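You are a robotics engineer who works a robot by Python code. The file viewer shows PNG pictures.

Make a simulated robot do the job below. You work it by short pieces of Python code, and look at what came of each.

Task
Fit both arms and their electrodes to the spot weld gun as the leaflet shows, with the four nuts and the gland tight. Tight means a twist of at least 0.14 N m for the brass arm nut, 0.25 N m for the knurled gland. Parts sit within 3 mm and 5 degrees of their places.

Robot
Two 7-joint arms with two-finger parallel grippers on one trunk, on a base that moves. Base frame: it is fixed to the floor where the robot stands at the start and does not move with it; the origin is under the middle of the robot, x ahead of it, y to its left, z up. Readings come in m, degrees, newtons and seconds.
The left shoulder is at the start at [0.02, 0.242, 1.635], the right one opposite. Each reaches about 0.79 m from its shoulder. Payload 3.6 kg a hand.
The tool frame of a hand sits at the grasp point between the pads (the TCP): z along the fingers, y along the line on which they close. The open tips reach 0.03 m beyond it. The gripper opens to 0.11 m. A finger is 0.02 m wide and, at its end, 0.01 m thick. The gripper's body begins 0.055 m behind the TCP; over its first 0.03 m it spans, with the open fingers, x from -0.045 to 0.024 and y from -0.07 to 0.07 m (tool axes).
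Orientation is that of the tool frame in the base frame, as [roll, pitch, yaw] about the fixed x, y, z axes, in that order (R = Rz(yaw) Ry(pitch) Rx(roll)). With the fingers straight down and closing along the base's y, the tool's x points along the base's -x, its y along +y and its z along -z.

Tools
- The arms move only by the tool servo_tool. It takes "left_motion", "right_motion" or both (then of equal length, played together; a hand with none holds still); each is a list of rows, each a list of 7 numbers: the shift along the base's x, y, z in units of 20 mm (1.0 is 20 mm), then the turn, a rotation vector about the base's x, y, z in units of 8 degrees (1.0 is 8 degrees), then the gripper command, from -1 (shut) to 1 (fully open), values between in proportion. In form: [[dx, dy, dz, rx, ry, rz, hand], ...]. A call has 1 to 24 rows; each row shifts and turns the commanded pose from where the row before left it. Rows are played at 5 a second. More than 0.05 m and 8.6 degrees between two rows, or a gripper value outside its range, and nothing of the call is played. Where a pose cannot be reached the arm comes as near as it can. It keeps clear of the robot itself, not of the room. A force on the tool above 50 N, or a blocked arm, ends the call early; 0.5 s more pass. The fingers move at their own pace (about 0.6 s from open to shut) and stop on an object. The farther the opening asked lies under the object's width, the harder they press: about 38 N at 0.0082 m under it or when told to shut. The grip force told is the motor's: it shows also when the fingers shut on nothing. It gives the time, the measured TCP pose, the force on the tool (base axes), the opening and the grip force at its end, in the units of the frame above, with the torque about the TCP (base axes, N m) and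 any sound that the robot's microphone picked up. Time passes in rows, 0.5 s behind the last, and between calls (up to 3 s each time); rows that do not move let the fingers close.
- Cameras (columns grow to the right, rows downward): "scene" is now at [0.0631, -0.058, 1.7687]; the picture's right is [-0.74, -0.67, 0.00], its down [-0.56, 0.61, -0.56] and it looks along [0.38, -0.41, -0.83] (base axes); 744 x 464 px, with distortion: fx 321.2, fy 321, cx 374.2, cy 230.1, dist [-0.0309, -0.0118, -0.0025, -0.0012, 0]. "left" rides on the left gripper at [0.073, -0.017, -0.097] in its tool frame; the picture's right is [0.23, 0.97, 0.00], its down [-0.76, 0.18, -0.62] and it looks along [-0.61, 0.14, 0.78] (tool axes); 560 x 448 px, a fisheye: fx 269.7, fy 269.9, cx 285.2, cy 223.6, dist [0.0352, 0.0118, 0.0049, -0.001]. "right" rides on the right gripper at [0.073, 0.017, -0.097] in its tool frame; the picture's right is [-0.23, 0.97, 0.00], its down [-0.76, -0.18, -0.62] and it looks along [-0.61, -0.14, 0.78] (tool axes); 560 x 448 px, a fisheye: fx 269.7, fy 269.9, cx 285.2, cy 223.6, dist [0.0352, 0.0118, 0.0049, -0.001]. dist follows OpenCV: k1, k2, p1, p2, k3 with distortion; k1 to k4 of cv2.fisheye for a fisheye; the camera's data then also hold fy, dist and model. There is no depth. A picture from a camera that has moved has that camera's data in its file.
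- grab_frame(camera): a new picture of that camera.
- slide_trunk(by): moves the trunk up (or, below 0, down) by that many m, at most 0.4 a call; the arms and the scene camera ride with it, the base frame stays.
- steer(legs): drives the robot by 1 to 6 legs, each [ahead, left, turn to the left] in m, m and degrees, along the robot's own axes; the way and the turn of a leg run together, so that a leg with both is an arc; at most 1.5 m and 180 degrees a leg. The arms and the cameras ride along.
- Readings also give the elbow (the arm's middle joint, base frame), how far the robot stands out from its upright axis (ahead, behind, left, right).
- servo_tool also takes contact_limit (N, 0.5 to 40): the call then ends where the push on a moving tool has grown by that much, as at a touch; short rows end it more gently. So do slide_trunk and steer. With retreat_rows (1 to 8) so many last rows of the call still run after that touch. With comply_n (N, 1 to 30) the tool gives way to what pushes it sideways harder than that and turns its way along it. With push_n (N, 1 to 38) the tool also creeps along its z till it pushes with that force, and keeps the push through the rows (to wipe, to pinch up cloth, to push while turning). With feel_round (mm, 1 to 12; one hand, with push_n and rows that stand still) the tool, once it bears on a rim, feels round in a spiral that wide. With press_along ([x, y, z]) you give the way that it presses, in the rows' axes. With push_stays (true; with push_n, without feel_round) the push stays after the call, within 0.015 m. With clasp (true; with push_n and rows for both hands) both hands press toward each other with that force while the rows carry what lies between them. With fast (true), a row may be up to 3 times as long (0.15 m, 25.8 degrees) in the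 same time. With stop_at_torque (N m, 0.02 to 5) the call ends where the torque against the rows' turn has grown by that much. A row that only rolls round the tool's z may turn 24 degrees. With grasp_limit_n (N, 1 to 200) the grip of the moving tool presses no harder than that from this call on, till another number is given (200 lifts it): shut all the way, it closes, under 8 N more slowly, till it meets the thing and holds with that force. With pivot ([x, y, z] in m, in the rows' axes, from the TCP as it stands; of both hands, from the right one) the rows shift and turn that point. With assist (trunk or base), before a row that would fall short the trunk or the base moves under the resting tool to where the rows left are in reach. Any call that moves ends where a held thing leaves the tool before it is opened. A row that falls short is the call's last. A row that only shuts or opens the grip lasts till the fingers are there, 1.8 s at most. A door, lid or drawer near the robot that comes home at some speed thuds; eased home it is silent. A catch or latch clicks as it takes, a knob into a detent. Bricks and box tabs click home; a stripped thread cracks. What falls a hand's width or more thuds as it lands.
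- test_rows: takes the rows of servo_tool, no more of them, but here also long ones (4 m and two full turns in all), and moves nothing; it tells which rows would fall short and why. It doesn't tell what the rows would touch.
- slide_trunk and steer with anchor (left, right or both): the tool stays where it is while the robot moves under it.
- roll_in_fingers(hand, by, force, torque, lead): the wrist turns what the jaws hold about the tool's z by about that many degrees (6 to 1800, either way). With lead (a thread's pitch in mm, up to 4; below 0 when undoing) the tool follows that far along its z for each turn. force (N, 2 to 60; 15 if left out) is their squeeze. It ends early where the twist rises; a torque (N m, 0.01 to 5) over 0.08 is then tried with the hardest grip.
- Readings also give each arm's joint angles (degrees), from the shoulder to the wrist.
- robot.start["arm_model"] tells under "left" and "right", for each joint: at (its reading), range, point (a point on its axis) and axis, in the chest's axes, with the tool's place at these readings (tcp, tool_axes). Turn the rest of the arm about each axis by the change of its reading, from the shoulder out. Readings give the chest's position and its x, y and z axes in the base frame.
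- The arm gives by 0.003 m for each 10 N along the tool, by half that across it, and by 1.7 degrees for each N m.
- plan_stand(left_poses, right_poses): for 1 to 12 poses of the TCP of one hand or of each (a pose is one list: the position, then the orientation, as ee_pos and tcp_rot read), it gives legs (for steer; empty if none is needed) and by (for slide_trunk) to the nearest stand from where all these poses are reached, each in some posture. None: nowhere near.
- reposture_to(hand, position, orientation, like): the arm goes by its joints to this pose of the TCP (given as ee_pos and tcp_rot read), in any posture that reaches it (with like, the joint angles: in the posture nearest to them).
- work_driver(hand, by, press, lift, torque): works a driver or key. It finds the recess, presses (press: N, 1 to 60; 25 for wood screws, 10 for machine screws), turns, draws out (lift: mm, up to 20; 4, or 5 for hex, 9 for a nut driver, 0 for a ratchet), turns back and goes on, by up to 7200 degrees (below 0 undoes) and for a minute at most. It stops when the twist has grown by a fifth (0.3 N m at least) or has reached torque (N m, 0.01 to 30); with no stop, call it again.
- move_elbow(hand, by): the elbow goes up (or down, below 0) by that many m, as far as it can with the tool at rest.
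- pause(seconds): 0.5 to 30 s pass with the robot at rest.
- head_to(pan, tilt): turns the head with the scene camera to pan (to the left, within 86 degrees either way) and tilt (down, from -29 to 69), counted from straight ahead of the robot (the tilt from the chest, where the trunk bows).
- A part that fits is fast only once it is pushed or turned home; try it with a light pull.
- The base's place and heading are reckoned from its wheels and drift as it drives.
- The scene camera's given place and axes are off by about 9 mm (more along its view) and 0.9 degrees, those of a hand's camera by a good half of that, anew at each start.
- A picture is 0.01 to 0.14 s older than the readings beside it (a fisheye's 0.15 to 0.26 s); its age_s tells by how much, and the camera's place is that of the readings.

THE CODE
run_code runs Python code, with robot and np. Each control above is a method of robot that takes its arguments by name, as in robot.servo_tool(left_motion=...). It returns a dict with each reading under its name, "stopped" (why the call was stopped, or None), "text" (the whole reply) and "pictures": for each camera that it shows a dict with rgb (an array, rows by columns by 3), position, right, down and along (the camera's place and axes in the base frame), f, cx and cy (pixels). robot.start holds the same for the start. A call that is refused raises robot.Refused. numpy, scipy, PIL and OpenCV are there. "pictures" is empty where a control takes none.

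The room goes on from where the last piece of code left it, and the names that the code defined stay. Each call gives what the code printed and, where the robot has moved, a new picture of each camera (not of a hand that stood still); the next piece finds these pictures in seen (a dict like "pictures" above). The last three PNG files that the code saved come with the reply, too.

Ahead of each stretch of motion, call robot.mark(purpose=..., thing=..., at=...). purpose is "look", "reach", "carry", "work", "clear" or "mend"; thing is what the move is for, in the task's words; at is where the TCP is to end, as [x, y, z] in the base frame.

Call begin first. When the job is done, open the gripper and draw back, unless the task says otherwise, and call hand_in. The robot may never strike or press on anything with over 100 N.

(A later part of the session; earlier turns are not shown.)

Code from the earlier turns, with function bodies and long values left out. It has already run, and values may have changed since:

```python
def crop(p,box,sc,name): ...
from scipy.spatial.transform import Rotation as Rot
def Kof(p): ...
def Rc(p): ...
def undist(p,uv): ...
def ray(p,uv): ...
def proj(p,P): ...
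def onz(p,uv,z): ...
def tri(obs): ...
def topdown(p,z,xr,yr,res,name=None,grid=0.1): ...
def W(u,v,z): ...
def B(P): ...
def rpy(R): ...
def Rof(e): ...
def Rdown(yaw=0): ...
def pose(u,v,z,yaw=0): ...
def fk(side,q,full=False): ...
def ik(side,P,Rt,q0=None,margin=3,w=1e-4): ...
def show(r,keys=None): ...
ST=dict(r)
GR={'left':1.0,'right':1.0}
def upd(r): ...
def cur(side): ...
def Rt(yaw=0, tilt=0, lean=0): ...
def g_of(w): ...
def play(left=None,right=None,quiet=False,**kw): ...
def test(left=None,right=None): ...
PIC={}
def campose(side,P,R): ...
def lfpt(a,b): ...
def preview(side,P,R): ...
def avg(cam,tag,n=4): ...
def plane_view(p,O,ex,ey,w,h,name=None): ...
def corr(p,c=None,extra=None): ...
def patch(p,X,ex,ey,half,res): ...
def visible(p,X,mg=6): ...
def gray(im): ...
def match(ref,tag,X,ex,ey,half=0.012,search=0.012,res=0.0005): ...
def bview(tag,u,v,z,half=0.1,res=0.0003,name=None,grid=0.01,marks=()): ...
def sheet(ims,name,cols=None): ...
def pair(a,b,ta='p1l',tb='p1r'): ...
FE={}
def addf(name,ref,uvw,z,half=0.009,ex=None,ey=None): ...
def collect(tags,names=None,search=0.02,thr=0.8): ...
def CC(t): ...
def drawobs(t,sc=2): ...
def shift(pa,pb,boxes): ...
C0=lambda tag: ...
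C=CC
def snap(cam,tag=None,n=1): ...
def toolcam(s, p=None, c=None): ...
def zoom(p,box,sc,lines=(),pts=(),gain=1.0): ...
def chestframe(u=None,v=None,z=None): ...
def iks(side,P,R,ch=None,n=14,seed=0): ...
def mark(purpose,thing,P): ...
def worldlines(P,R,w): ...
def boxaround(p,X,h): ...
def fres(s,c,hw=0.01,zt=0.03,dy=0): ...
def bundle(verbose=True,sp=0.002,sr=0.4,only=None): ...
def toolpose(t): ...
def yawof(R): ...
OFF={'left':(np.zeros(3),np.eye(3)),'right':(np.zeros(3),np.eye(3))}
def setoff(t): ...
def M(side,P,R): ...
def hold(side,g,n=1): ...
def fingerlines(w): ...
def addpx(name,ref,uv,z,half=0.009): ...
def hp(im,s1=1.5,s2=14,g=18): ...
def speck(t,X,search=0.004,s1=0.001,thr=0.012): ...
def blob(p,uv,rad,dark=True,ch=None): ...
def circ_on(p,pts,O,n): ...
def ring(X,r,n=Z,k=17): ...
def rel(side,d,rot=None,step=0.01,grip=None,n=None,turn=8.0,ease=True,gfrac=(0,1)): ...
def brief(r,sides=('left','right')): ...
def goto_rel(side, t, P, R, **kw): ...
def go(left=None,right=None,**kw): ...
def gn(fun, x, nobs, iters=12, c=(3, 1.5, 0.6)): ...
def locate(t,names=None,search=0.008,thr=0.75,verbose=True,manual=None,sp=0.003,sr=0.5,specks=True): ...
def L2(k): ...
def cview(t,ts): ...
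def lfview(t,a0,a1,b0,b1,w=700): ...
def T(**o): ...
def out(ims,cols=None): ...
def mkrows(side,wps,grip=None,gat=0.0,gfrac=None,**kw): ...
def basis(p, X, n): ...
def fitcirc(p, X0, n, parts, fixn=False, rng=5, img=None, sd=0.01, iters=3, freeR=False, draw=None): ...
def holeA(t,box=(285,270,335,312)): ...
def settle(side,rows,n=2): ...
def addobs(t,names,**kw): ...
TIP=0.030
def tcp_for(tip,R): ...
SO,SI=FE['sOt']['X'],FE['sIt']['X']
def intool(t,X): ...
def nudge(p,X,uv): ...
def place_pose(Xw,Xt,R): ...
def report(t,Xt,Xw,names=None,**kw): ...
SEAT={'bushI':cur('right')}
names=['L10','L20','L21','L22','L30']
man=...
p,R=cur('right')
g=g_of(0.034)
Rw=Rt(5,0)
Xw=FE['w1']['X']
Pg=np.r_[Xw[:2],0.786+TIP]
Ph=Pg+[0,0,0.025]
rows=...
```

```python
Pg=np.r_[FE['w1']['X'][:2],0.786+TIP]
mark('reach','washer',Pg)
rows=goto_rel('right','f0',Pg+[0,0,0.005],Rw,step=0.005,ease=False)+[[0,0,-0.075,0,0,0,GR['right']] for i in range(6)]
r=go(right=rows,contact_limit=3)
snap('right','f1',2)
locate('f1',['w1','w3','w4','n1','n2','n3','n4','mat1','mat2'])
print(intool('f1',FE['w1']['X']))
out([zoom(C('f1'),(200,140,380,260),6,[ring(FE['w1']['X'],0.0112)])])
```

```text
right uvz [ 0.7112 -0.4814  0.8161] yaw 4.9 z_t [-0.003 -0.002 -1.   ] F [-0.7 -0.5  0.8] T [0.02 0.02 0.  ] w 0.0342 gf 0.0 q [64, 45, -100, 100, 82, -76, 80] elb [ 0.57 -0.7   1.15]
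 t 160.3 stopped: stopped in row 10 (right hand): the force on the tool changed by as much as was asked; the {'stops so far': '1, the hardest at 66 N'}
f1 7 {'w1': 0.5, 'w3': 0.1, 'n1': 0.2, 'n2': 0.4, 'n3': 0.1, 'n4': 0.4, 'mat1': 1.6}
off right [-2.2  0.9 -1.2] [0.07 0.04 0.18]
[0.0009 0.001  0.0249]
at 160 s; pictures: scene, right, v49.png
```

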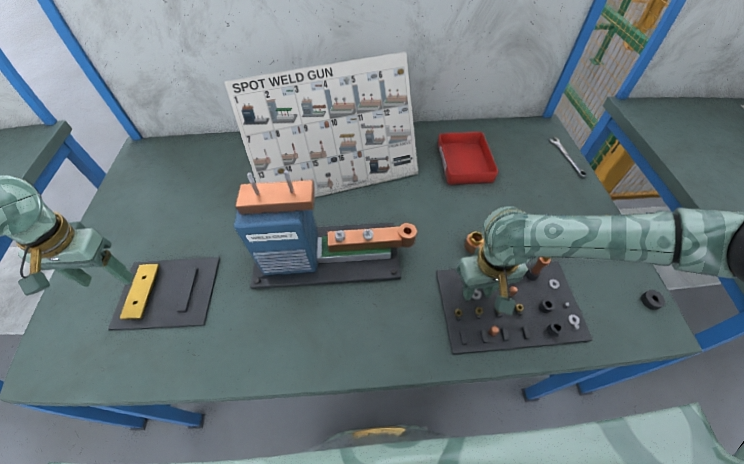

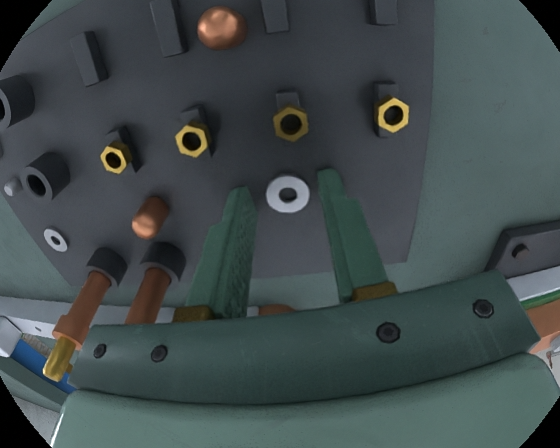

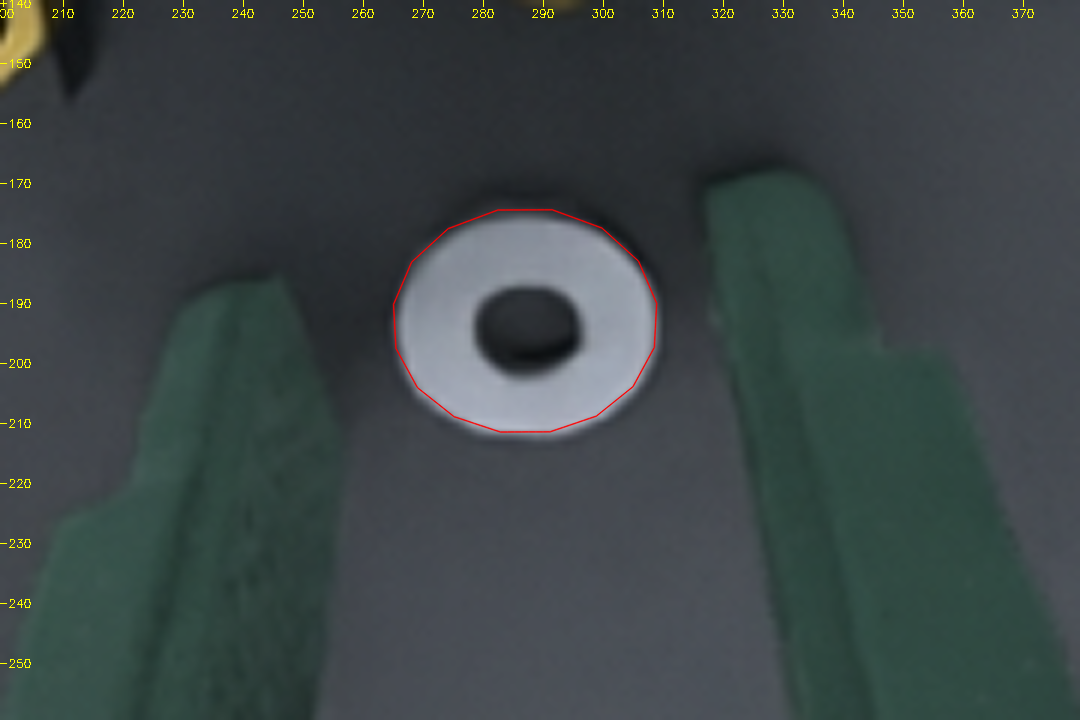

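```python
r=play(right=hold('right',-1,1),grasp_limit_n=25)
snap('right','f2',1)
if 0.0185<ST['right_grip_width']<0.0235:
    p,R=cur('right'); mark('carry','washer',p+[0,0,0.025])
    r=go(right=settle('right',rel('right',(0,0,0.025),step=0.01)),contact_limit=8)
snap('right','f3',2)
out([zoom(C('f2'),(230,150,340,240),8),zoom(C('f3'),(230,150,340,240),8)])
```

```text
right uvz [ 0.7097 -0.4808  0.8164] yaw 4.9 z_t [-0.005 -0.002 -1.   ] F [-0.8  0.2  1.3] T [-0.    0.03 -0.04] w 0.0206 gf 21.7 q [64, 45, -100, 100, 82, -76, 80] elb [ 0.58 -0.69  1.14]
 t 161.2 stopped:  {'left_mean force': [0.06, 0.01, -0.15], 'right_mean force': [-0.74, 0.06, 1.58], 'stops so far': '1, the hardest at 66 N'}
right uvz [ 0.7117 -0.4814  0.8401] yaw 4.9 z_t [-0.005 -0.002 -1.   ] F [0.9 0.2 0.3] T [-0.01  0.02 -0.02] w 0.0206 gf 21.8 q [66, 47, -99, 103, 85, -79, 81] elb [ 0.58 -0.71  1.16]
 t 162.8 stopped:  {'left_mean force': [-0.34, 0.29, 0.27], 'right_mean force': [-0.44, -0.48, -0.11], 'stops so far': '1, the hardest at 66 N'}
at 163 s; pictures: scene, right, v50.png
```

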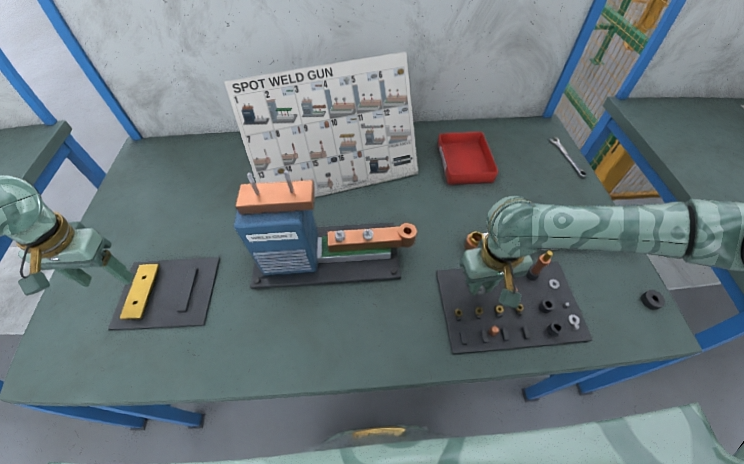

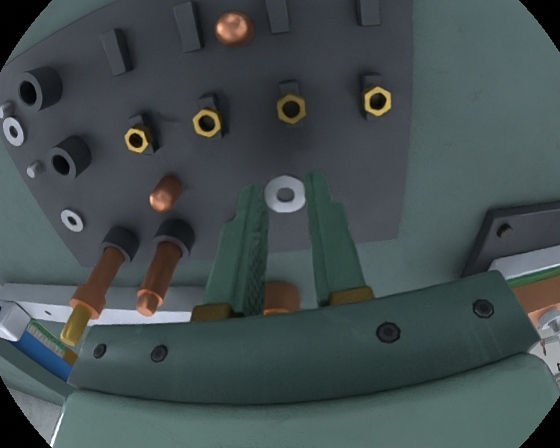

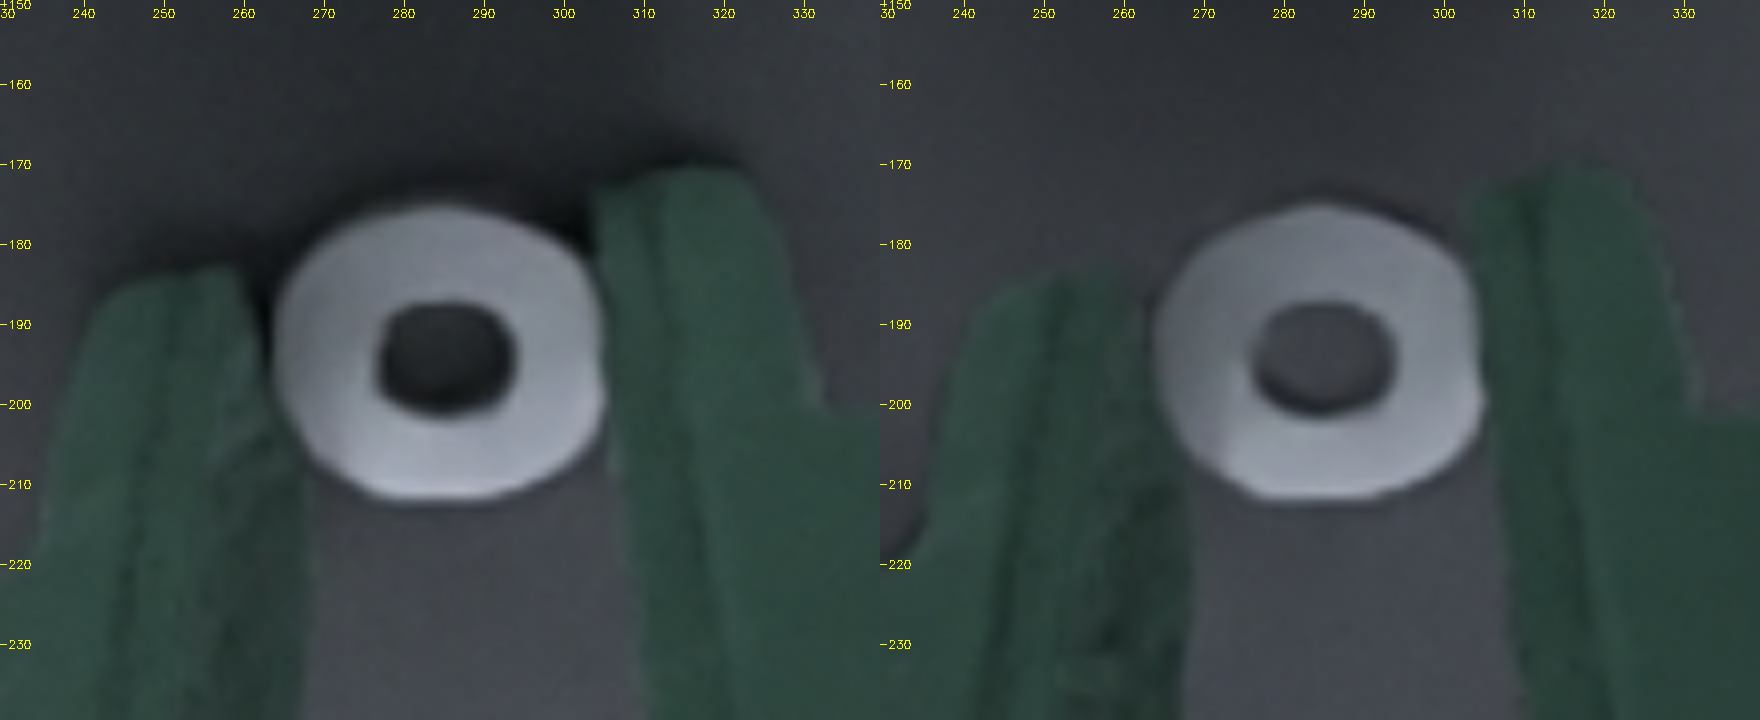

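```python
def inhand(side,tag,uv,zt,n=np.array([0,0,-1.0]),r=None,pol=-1):
    tc=toolcam(side,PIC[tag]); d=ray(tc,np.array(uv,float)); X0=np.array([0,0,zt]) if np.isscalar(zt) else np.array(zt)
    X=tc['position']+d*((X0-tc['position'])@n)/(d@n)
    if r: X=fitcirc(tc,X,n,[(r,0,0,359,pol)],fixn=True,rng=2)
    return X
WT=inhand('right','f3',(285.2,194.3),0.0249,r=0.00445); print(WT)
Rp=Rt(85,0); p,R=cur('right')
for t in ['b8','b9','b10','b11','b14']:
    P_,R_=toolpose(t); print(t,(B(P_-PIC[t]['tcp'])*1e3).round(1),B(np.degrees(Rot.from_matrix(R_@PIC[t]['Rt'].T).as_rotvec())).round(2))
OFF['right']=(W(-0.0015,0.001,-0.0015),np.eye(3))
Ph=place_pose(SO+[0,0,0.0031+0.011],WT,Rp)-OFF['right'][0]; print(B(Ph))
mark('carry','washer',Ph)
rows=mkrows('right',[(p+W(0.005,0.01,0.045),Rt(12,0)),(W(0.76,-0.39,0.925),Rt(42,0)),(Ph+W(-0.01,-0.02,0.018),Rt(80,0)),(Ph,Rp)],step=0.035)
r=go(right=settle('right',rows))
snap('right','f4',2)
locate('f4',names,sp=0.0015,sr=0.3)
c=C('f4'); P,R=toolpose('f4')
L=[(ring(P+R@WT,0.00445),(0,255,0)),(ring(SI,0.003),(255,0,0)),(ring(SO,0.003),(255,0,0))]
print((B(P+R@WT-SO)*1e3).round(2))
out([zoom(c,(220,120,350,300),6),zoom(c,(220,120,350,300),6,L)])
```

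```text
[ 0.0006 -0.      0.0249]
b8 [-1.6 -1.5  0.2] [-0.18 -0.02 -0.01]
b9 [-1.9 -0.6 -0.6] [-0.14  0.03 -0.02]
b10 [-1.   0.1 -0.5] [-0.02 -0.07 -0.01]
b11 [-2.6  1.1 -0.3] [-0.39 -0.04 -0.02]
b14 [-1.3  0.3 -2. ] [-0.44 -0.05 -0.06]
[ 0.838  -0.2617  0.9102]
right uvz [ 0.8361 -0.2608  0.9119] yaw 85.1 z_t [ 0.003 -0.    -1.   ] F [-0.   0.6 -0.5] T [0.   0.02 0.01] w 0.0206 gf 22.0 q [75, 4, -90, 60, 101, -95, 2] elb [ 0.67 -0.49  1.17]
 t 165.7 stopped:  {'left_mean force': [-0.07, -0.18, -0.17], 'right_mean force': [0.89, -0.04, -0.04], 'stops so far': '1, the hardest at 66 N'}
f4 1 {'L30': 0.1}
off right [ 0.2  1.4 -2.7] [-0.17  0.01 -0.12]
[-0.11  1.25 14.56]
at 166 s; pictures: scene, right, v51.png
```

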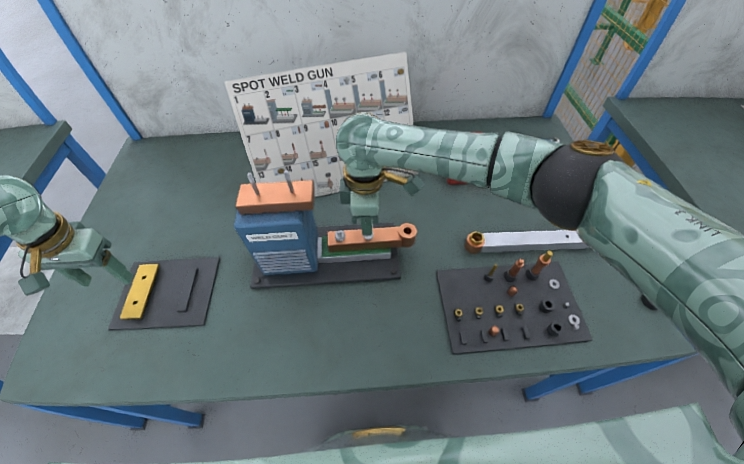

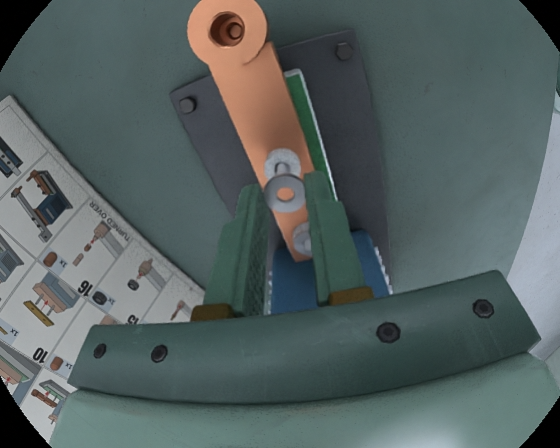

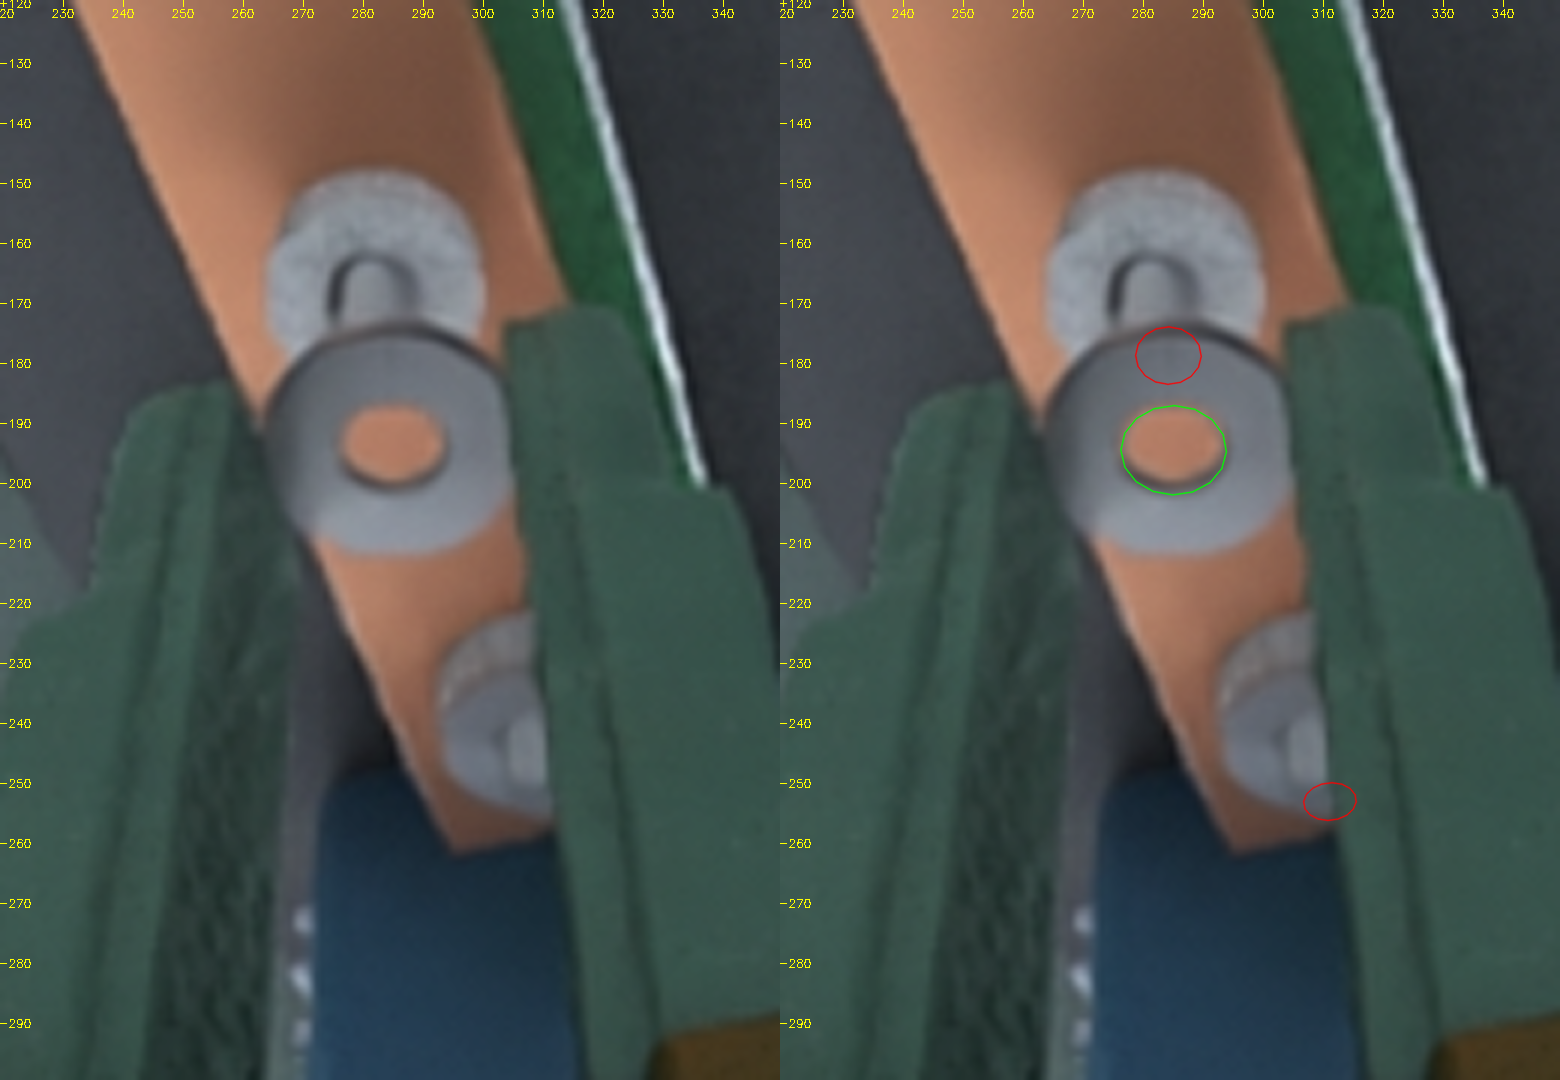

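```python
for t in man:
    c=C(t); d=ray(c,np.array(man[t]['bOt'])); s=((SO-c['position'])[:2]@d[:2])/(d[:2]@d[:2]); print(t,B(c['position']+s*d))
FE['bOt']['X']=np.r_[SO[:2],0.8565]
PIC['f4'].pop('d0',None); OFF['right']=(W(-0.0015,0.001,-0.0015),np.eye(3))
e=report('f4',WT,SO,None,manual={'bOt':(282.2,169.0)})
c=C('f4'); print(proj(c,FE['bOt']['X']))
```

```text
d4 [ 0.8368 -0.2614  0.8568]
d5 [ 0.8366 -0.2613  0.8578]
d6 [ 0.8367 -0.2613  0.8567]
d8 [ 0.8368 -0.2614  0.8565]
e3 [ 0.8369 -0.2614  0.8561]
f4 11 {'L30': 0.2, 'L31': 0.1, 'L32': 0.2, 'L40': 0.0, 'L41': 0.1, 'L50': 0.1, 'scF': 0.3, 'scN': 0.1, 'k1': 0.3, 'k5': 1.4, 'bOt': 0.1}
off right [-1.3  0.2 -0.9] [-0.01  0.19 -0.17]
part - target (mm) [-1.67  0.1  16.4 ]
[282.3002 168.9938]
at 166 s; pictures: none, as the robot has not moved
```

```python
p,R=cur('right'); mark('carry','washer',p+W(0.0017,0,-0.026))
rows=rel('right',(0.0016,-0.0001,-0.008),n=2,ease=False)+[[0,0,-0.1,0,0,0,GR['right']] for i in range(9)]
r=go(right=settle('right',rows),contact_limit=3)
snap('right','f5',2)
e=report('f5',WT,SO,None)
out([zoom(C('f5'),(240,140,330,230),9,gain=1.3)])
```

```text
right uvz [ 0.8378 -0.2604  0.8857] yaw 85.0 z_t [ 0.002 -0.002 -1.   ] F [-1.2 -1.1  0.9] T [-0.03  0.05 -0.02] w 0.0206 gf 21.9 q [72, 2, -90, 56, 98, -92, -2] elb [ 0.66 -0.47  1.15]
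 t 168.8 stopped: stopped in row 13 (right hand): the force on the tool changed by as much as was asked; the {'left_mean force': [-0.25, 0.46, -0.59], 'right_mean force': [-1.88, -1.13, 1.22], 'stops so far': '1, the hardest at 66 N'}
f5 9 {'L30': 0.2, 'L31': 0.5, 'L32': 0.3, 'L40': 0.2, 'L50': 0.6, 'scF': 0.1, 'scN': 0.3, 'k1': 0.3, 'k5': 0.1}
off right [-0.9  0.2 -1.1] [-0.07 -0.12 -0.05]
part - target (mm) [ 0.48  0.39 -9.98]
at 169 s; pictures: scene, right, v52.png
```

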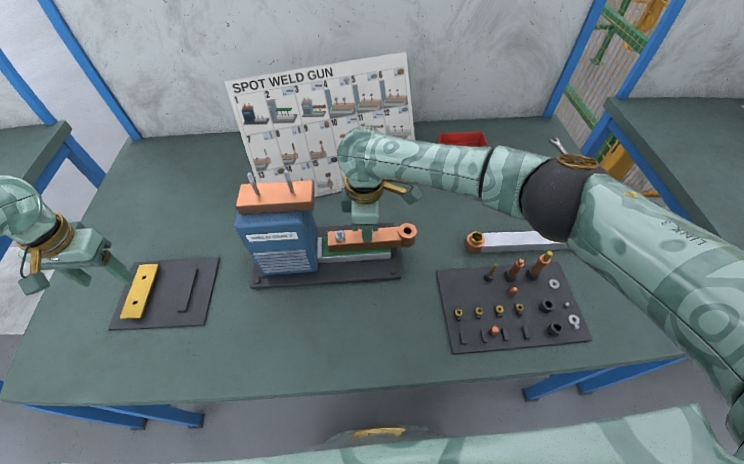

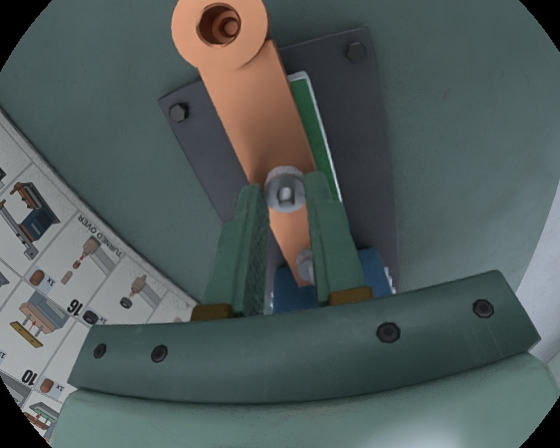

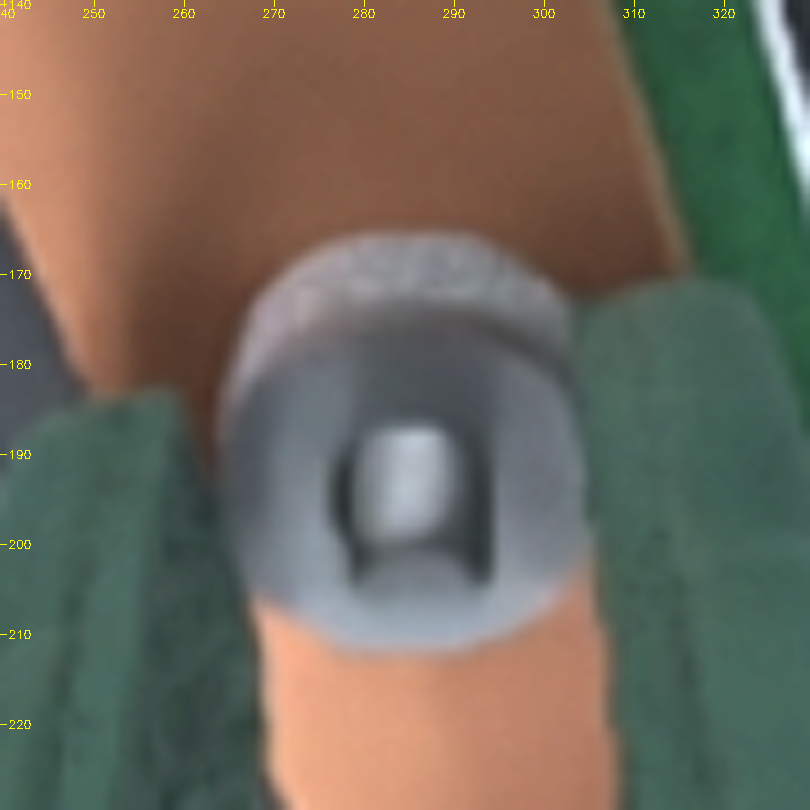

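```python
def hexl(X,af,ang,n=None):
    return [X+af/np.sqrt(3)*W(np.cos(a),np.sin(a),0) for a in np.radians(ang+60*np.arange(7))]
ims=[]
for k in ['n1','n2','n3','n4']:
    u,v,z=B(FE[k]['X'])
    ims.append(bview('f1',u,v,z,half=0.016,res=0.00007,grid=0.005,marks=[(u,v,0.0065),(u,v,0.0075)]))
for k in ['n1','n2','n3','n4']:
    u,v,z=B(FE[k]['X'])
    ims.append(bview('e0',u,v,z,half=0.016,res=0.00007,grid=0.005,marks=[(u,v,0.0065)]))
out(ims,4)
print(robot.start['arm_model']['right'])
```

```text
{'at': [9.8, -4.69, 5.12, 89.21, 36.64, -122.19, 37.08], 'range': [[-66.0, 170.0], [-23.0, 147.0], [-147.0, 147.0], [2.0, 144.0], [-164.0, 164.0], [-164.0, 164.0], [-172.0, 172.0]], 'point': [[0.0195, -0.1735, 0.0003], [0.0195, -0.2416, 0.0003], [0.0354, -0.2339, -0.0916], [0.1012, -0.2187, -0.3014], [0.1965, -0.2244, -0.3164], [0.3894, -0.2415, -0.2872], [0.3893, -0.2415, -0.3422]], 'axis': [[0.0, -1.0, 0.0001], [-0.9854, 0.0, -0.1705], [0.1699, 0.0817, -0.9821], [-0.0741, -0.9927, -0.0953], [0.9849, -0.0878, 0.149], [0.522, -0.6908, -0.5004], [-0.0003, 0.0001, -1.0]], 'slides': [False, False, False, False, False, False, False], 'tcp': [0.3893, -0.2415, -0.4772], 'tool_axes': [[-1.0, -0.0001, 0.0003], [-0.0001, 1.0, 0.0001], [-0.0003, 0.0001, -1.0]]}
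at 169 s; pictures: v53.png
```

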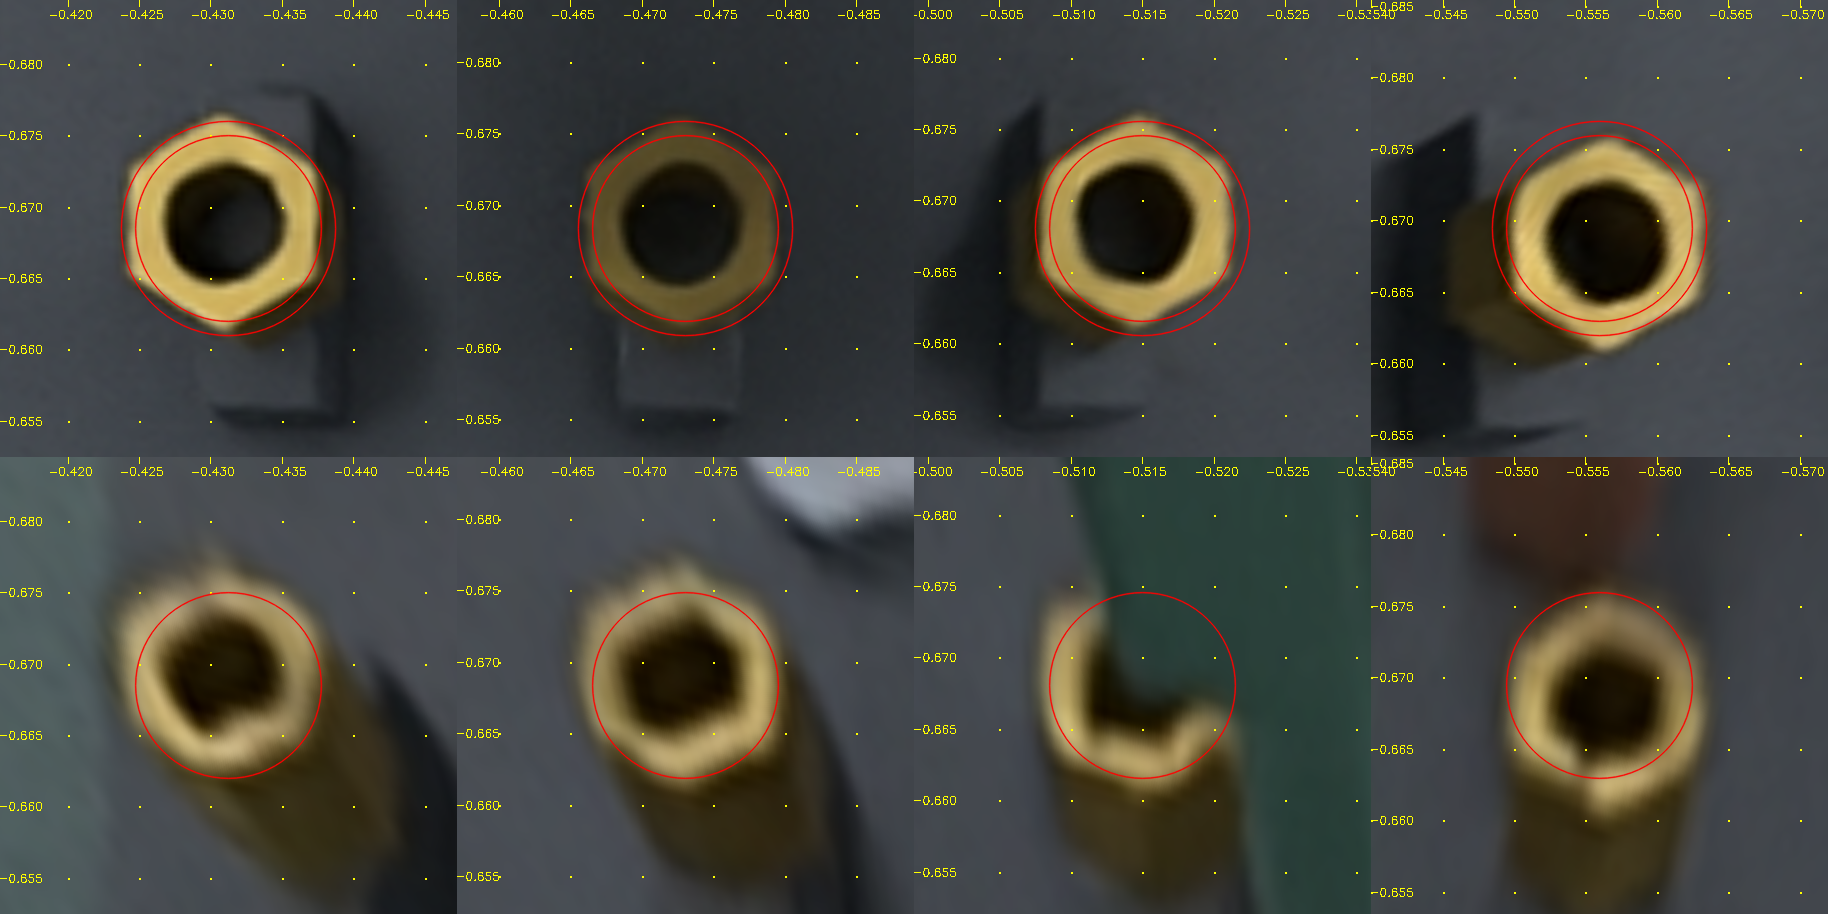

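```python
for k,(u,v) in {'n1':(0.6688,-0.4309),'n2':(0.6687,-0.4728),'n3':(0.6685,-0.5146),'n4':(0.6685,-0.5564)}.items():
    FE[k+'c']=dict(X=W(u,v,0.8019))
X=FE['n4c']['X']; X1=FE['n1c']['X']
def nl(X,h): return [(hexl(X,0.013,0),(255,0,0)),(hexl(X-[0,0,h],0.013,0)[1:6],(0,255,0))]
out([zoom(C('e1'),(280,205,320,250),12,gain=1.6),zoom(C('e1'),(280,205,320,250),12,nl(X,0.008),gain=1.6),zoom(C('e2'),(445,160,490,205),12,gain=1.6),zoom(C('e2'),(445,160,490,205),12,nl(X1,0.008),gain=1.6)],4)
```

```text
at 169 s; pictures: v54.png
```

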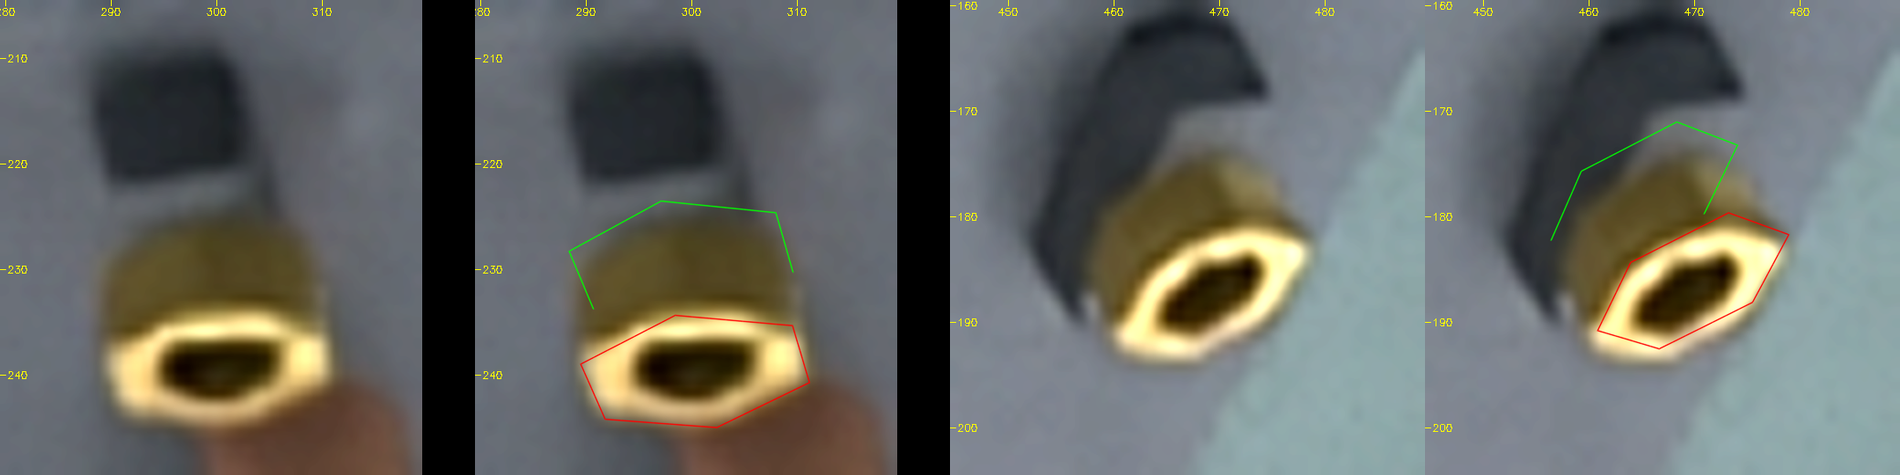

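```python
SEAT['washO']=cur('right')
p,R=cur('right')
mark('clear','washer',p+W(0,0,0.025))
play(right=hold('right',g_of(0.028),1),quiet=True)
Rw=Rt(0,0); Xn=FE['n1c']['X']; Pg=Xn+[0,0,0.0225]; Ph=Pg+[0,0,0.014]-W(-0.002,0.0008,-0.001)
rows=mkrows('right',[(p+W(0,-0.002,0.025),R),(W(0.80,-0.30,0.922),Rt(68,0)),(W(0.69,-0.41,0.89),Rt(10,0)),(Ph+[0,0,0.018],Rw),(Ph,Rw)],step=0.035)
mark('reach','brass arm nut',Ph)
r=go(right=settle('right',rows))
snap('right','h0',2); snap('scene','h0s',2)
OFF['right']=(W(-0.002,0.0008,-0.001),np.eye(3))
MATF=['w3','w4','n1','n2','n3','n4','mat1','mat2']
locate('h0',MATF)
print(intool('h0',Xn))
out([zoom(C('h0'),(220,130,350,230),7,[hexl(Xn,0.013,0)])])
```

```text
right uvz [ 0.6697 -0.4323  0.8409] yaw 0.1 z_t [-0.002 -0.003 -1.   ] F [-0.2 -0.8  0.3] T [ 0.03  0.01 -0.01] w 0.0278 gf 0.0 q [65, 43, -101, 110, 81, -84, 100] elb [ 0.58 -0.68  1.14]
 t 172.5 stopped:  {'left_mean force': [-0.17, -0.19, -0.03], 'right_mean force': [0.33, -0.4, -0.36], 'stops so far': '1, the hardest at 66 N'}
h0 7 {'w3': 0.3, 'w4': 0.4, 'n1': 0.5, 'n2': 0.3, 'n3': 0.3, 'n4': 0.3, 'mat2': 1.0}
off right [-0.7  0.9 -0.6] [ 0.5  -0.01  0.27]
[0.0001 0.0003 0.0384]
at 173 s; pictures: scene, right, v55.png
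```

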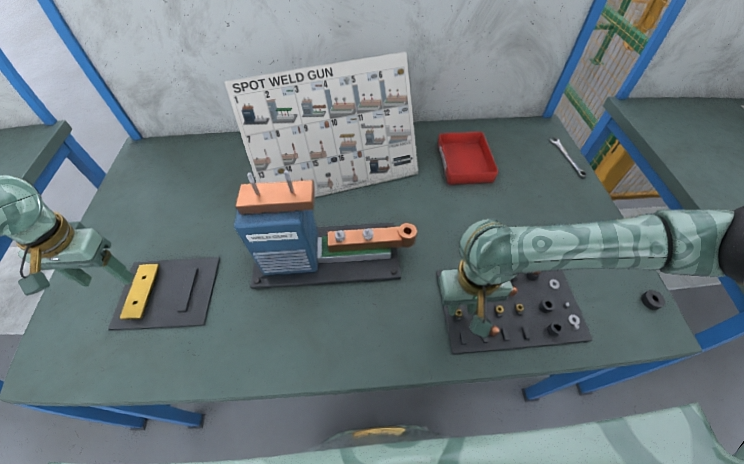

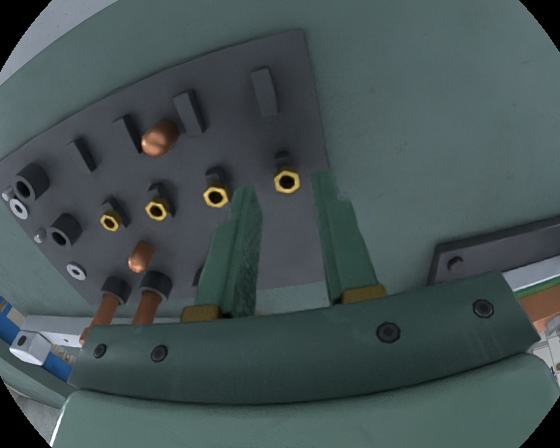

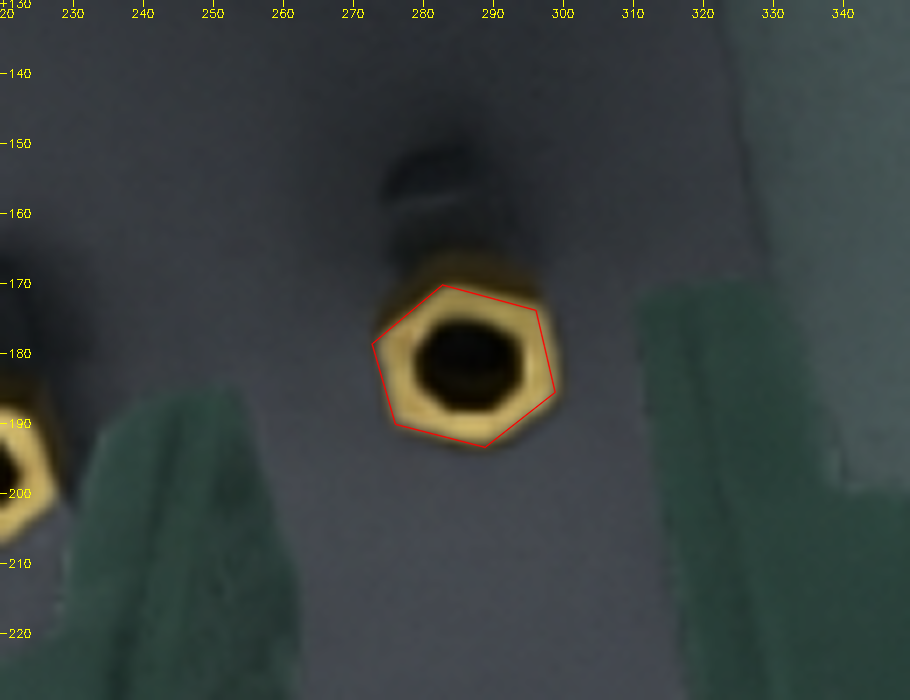

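```python
Pg=Xn+W(0,0.0002,0.0220); mark('reach','brass arm nut',Pg)
rows=goto_rel('right','h0',Pg,Rw,step=0.006)
r=go(right=settle('right',rows),contact_limit=4)
snap('right','h1',2); locate('h1',MATF)
print(intool('h1',Xn), inhand('right','h1',proj(C('h1'),Xn),intool('h1',Xn)[2],r=0.0041))
out([zoom(C('h1'),(220,140,350,240),7,[hexl(Xn,0.013,0)])])
```

```text
right uvz [ 0.6709 -0.4325  0.824 ] yaw -0.4 z_t [ 0.005 -0.004 -1.   ] F [-0.7 -0.7 -0.3] T [ 0.02 -0.02 -0.03] w 0.0278 gf 0.1 q [62, 42, -101, 108, 78, -82, 100] elb [ 0.58 -0.68  1.13]
 t 173.9 stopped:  {'left_mean force': [0.42, 0.07, 0.81], 'right_mean force': [-0.07, 0.2, 0.15], 'stops so far': '1, the hardest at 66 N'}
h1 6 {'w3': 0.1, 'n1': 0.1, 'n2': 0.2, 'n3': 0.2, 'n4': 0.3, 'mat2': 7.3}
off right [-1.7  1.1 -1. ] [ 0.18 -0.03  0.23]
[0.0005 0.0006 0.0211] [0.0005 0.0007 0.0211]
at 174 s; pictures: scene, right, v56.png
```

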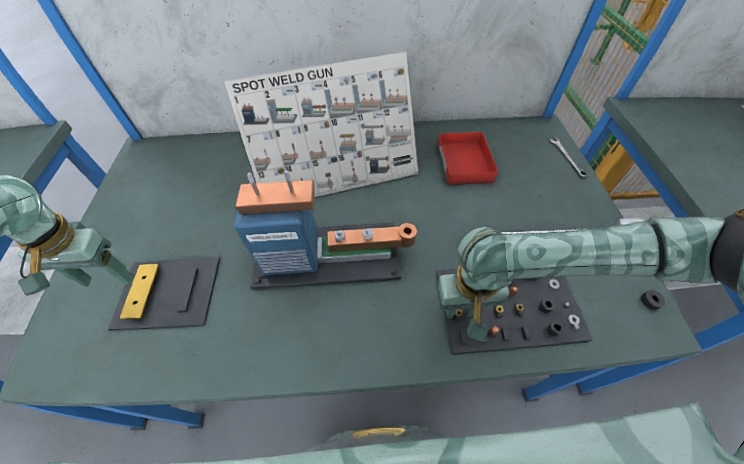

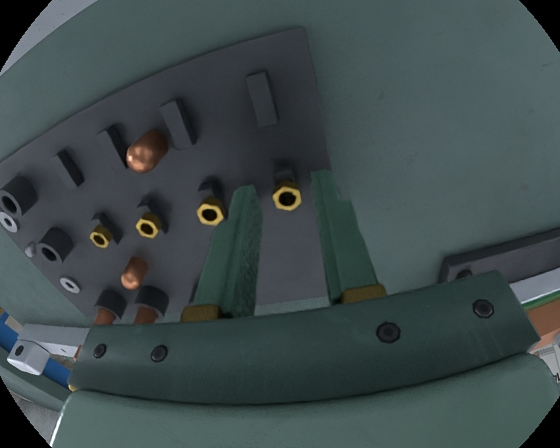

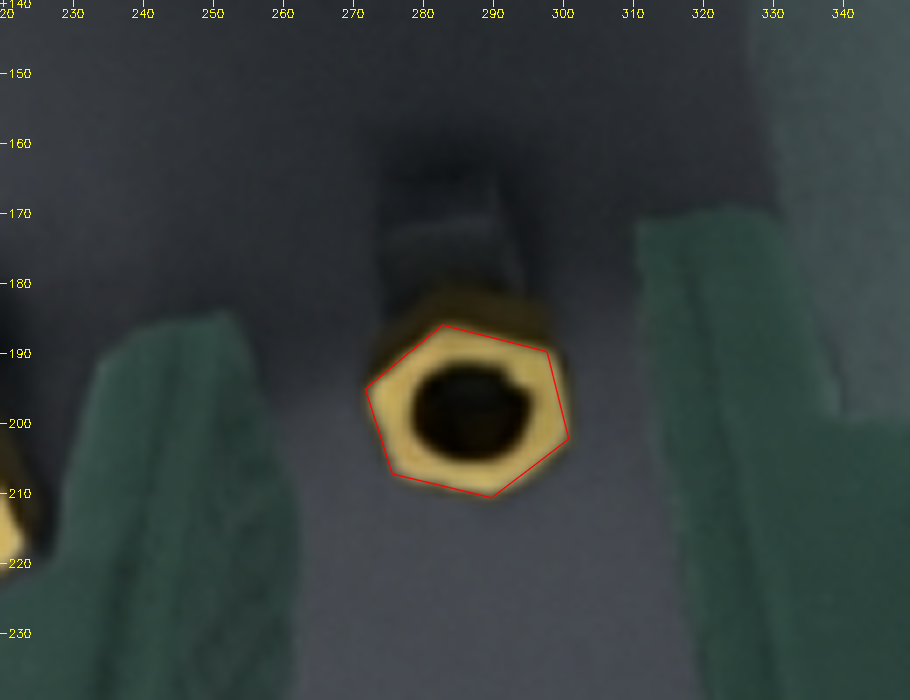

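```python
r=play(right=rel('right',(-0.0003,0.0004,0.0006),n=1,ease=False)+hold('right',-1,1),grasp_limit_n=30)
snap('right','h2',1)
assert 0.010<ST['right_grip_width']<0.0135
p,R=cur('right')
Rp=Rt(90,0)
Ph=SO+[0,0,0.028+0.012]-W(-0.0011,0.0003,-0.001)
mark('carry','brass arm nut',Ph)
r=go(right=rel('right',(0,0,0.008),step=0.004,ease=False),contact_limit=8)
assert not r['stopped']
p,R=cur('right')
rows=mkrows('right',[(p+W(0.005,0.005,0.04),Rt(8,0)),(W(0.745,-0.37,0.915),Rt(42,0)),(Ph+W(-0.01,-0.02,0.018),Rt(84,0)),(Ph,Rp)],step=0.035)
r=go(right=settle('right',rows))
snap('right','h3',2)
NT=inhand('right','h3',(285.5,198),0.0215,r=0.0041); print(NT)
OFF['right']=(W(-0.0011,0.0003,-0.001),np.eye(3))
e=report('h3',NT,SO,None)
c=C('h3'); P,R=toolpose('h3')
L=[(ring(P+R@NT,0.0041),(0,255,0)),(ring(SO,0.003),(255,0,0)),(ring(np.r_[SO[:2],0.8597],0.004),(255,0,0))]
out([zoom(C('h2'),(240,140,330,230),6),zoom(c,(240,140,330,230),6),zoom(c,(240,140,330,230),6,L)],3)
```

```text
right uvz [ 0.6704 -0.4308  0.8243] yaw -0.4 z_t [ 0.003 -0.004 -1.   ] F [-1.2  0.4  1.2] T [-0.04  0.04  0.02] w 0.0128 gf 26.8 q [63, 42, -101, 108, 78, -82, 100] elb [ 0.58 -0.68  1.13]
 t 174.9 stopped:  {'stops so far': '1, the hardest at 66 N'}
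right uvz [ 0.6704 -0.4301  0.8318] yaw -0.3 z_t [ 0.005 -0.004 -1.   ] F [ 0.   1.1 -0.3] T [ 0.02 -0.    0.02] w 0.0128 gf 26.8 q [64, 42, -101, 109, 79, -83, 100] elb [ 0.58 -0.68  1.14]
 t 175.7 stopped:  {'stops so far': '1, the hardest at 66 N'}
right uvz [ 0.8371 -0.262   0.9102] yaw 89.7 z_t [ 0.005 -0.007 -1.   ] F [-0.6  0.4  0.2] T [ 0.02 -0.03 -0.01] w 0.0128 gf 26.4 q [74, 4, -89, 60, 100, -96, -2] elb [ 0.66 -0.49  1.16]
 t 178.8 stopped:  {'left_mean force': [-0.31, -0.2, 0.29], 'right_mean force': [0.47, -0.39, -0.02], 'stops so far': '1, the hardest at 66 N'}
[-0.     -0.0011  0.0215]
h3 9 {'L30': 0.1, 'L31': 0.1, 'L32': 0.1, 'L40': 0.0, 'L50': 0.2, 'scF': 0.2, 'scN': 0.4, 'k1': 0.1, 'k5': 0.8}
off right [-1.9 -0.2 -0.3] [ 0.01  0.13 -0.04]
part - target (mm) [-0.09 -1.08 18.73]
at 179 s; pictures: scene, right, v57.png
```

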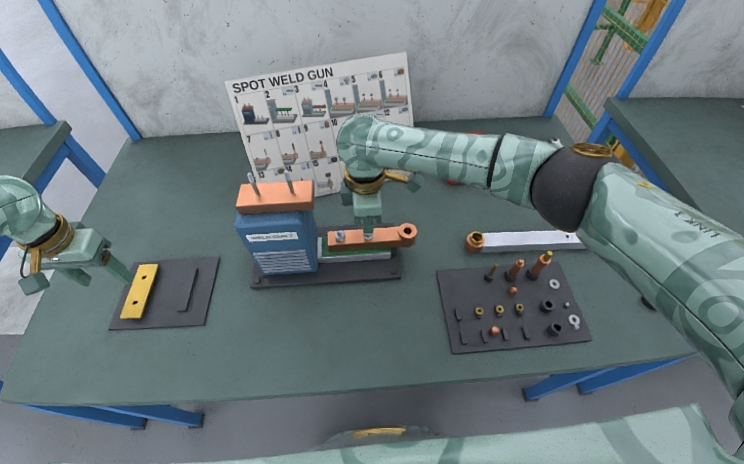

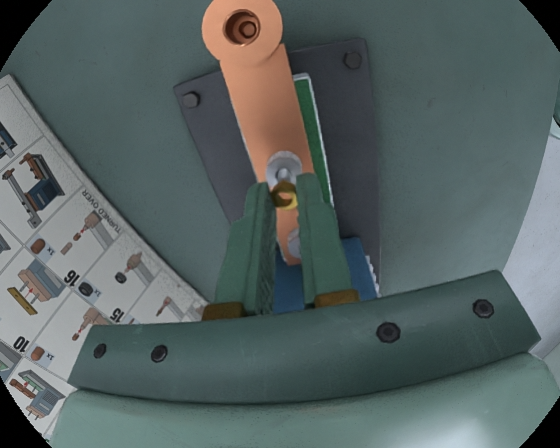

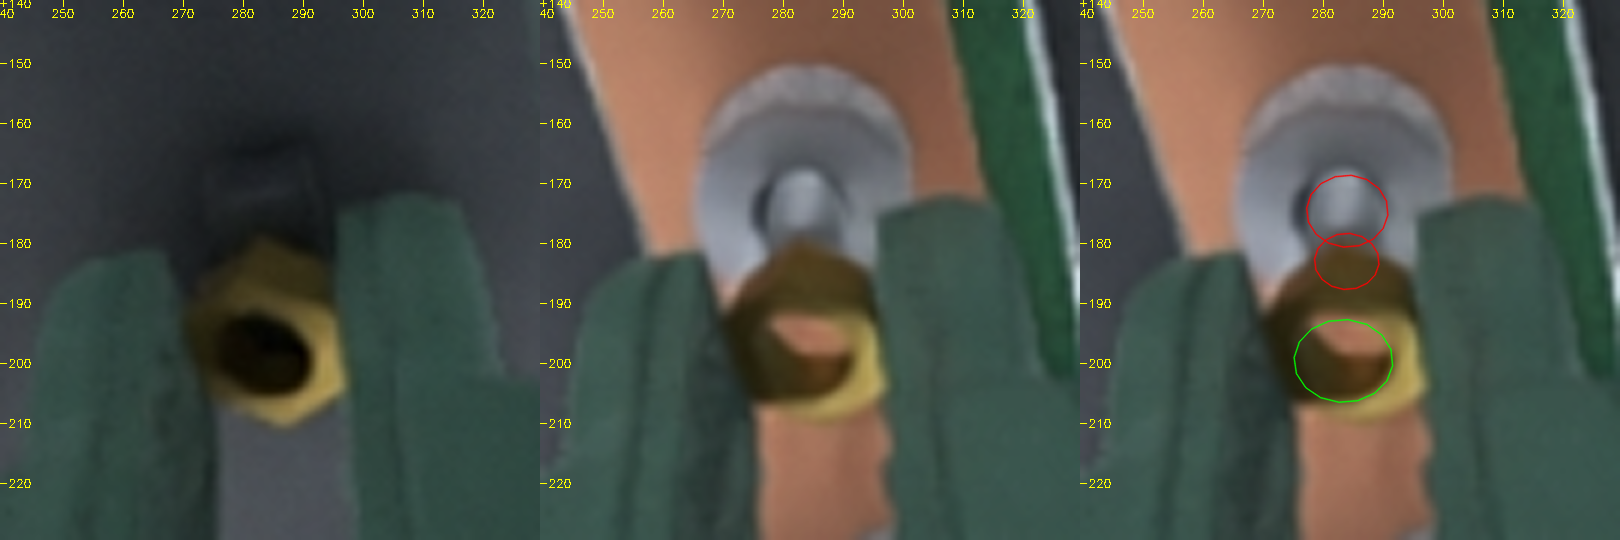

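```python
def hext(X,n=np.array([0,0,-1.0]),af=0.013):
    e1=np.cross([0,1,0],n); e1/=np.linalg.norm(e1); e2=np.cross(n,e1)
    return [X+af/np.sqrt(3)*(np.cos(a)*e1+np.sin(a)*e2) for a in np.radians(60*np.arange(7))]
NT=inhand('right','h2',(284.0,198.3),0.0215); print(NT)
ims=[]
for t in ['h2','h3']:
    tc=toolcam('right',PIC[t]); L=[(hext(NT),(255,0,0)),(hext(NT+[0,0,0.0068]),(0,255,0)),(ring(NT,0.0041),(255,0,0)),(ring(NT+[0,0,0.0068],0.0041),(0,255,0))]
    ims+=[zoom(tc,(262,170,307,220),10,gain=2),zoom(tc,(262,170,307,220),10,L,gain=2)]
out(ims,4)
```

```text
[ 0.0007 -0.0006  0.0215]
at 179 s; pictures: v58.png
```

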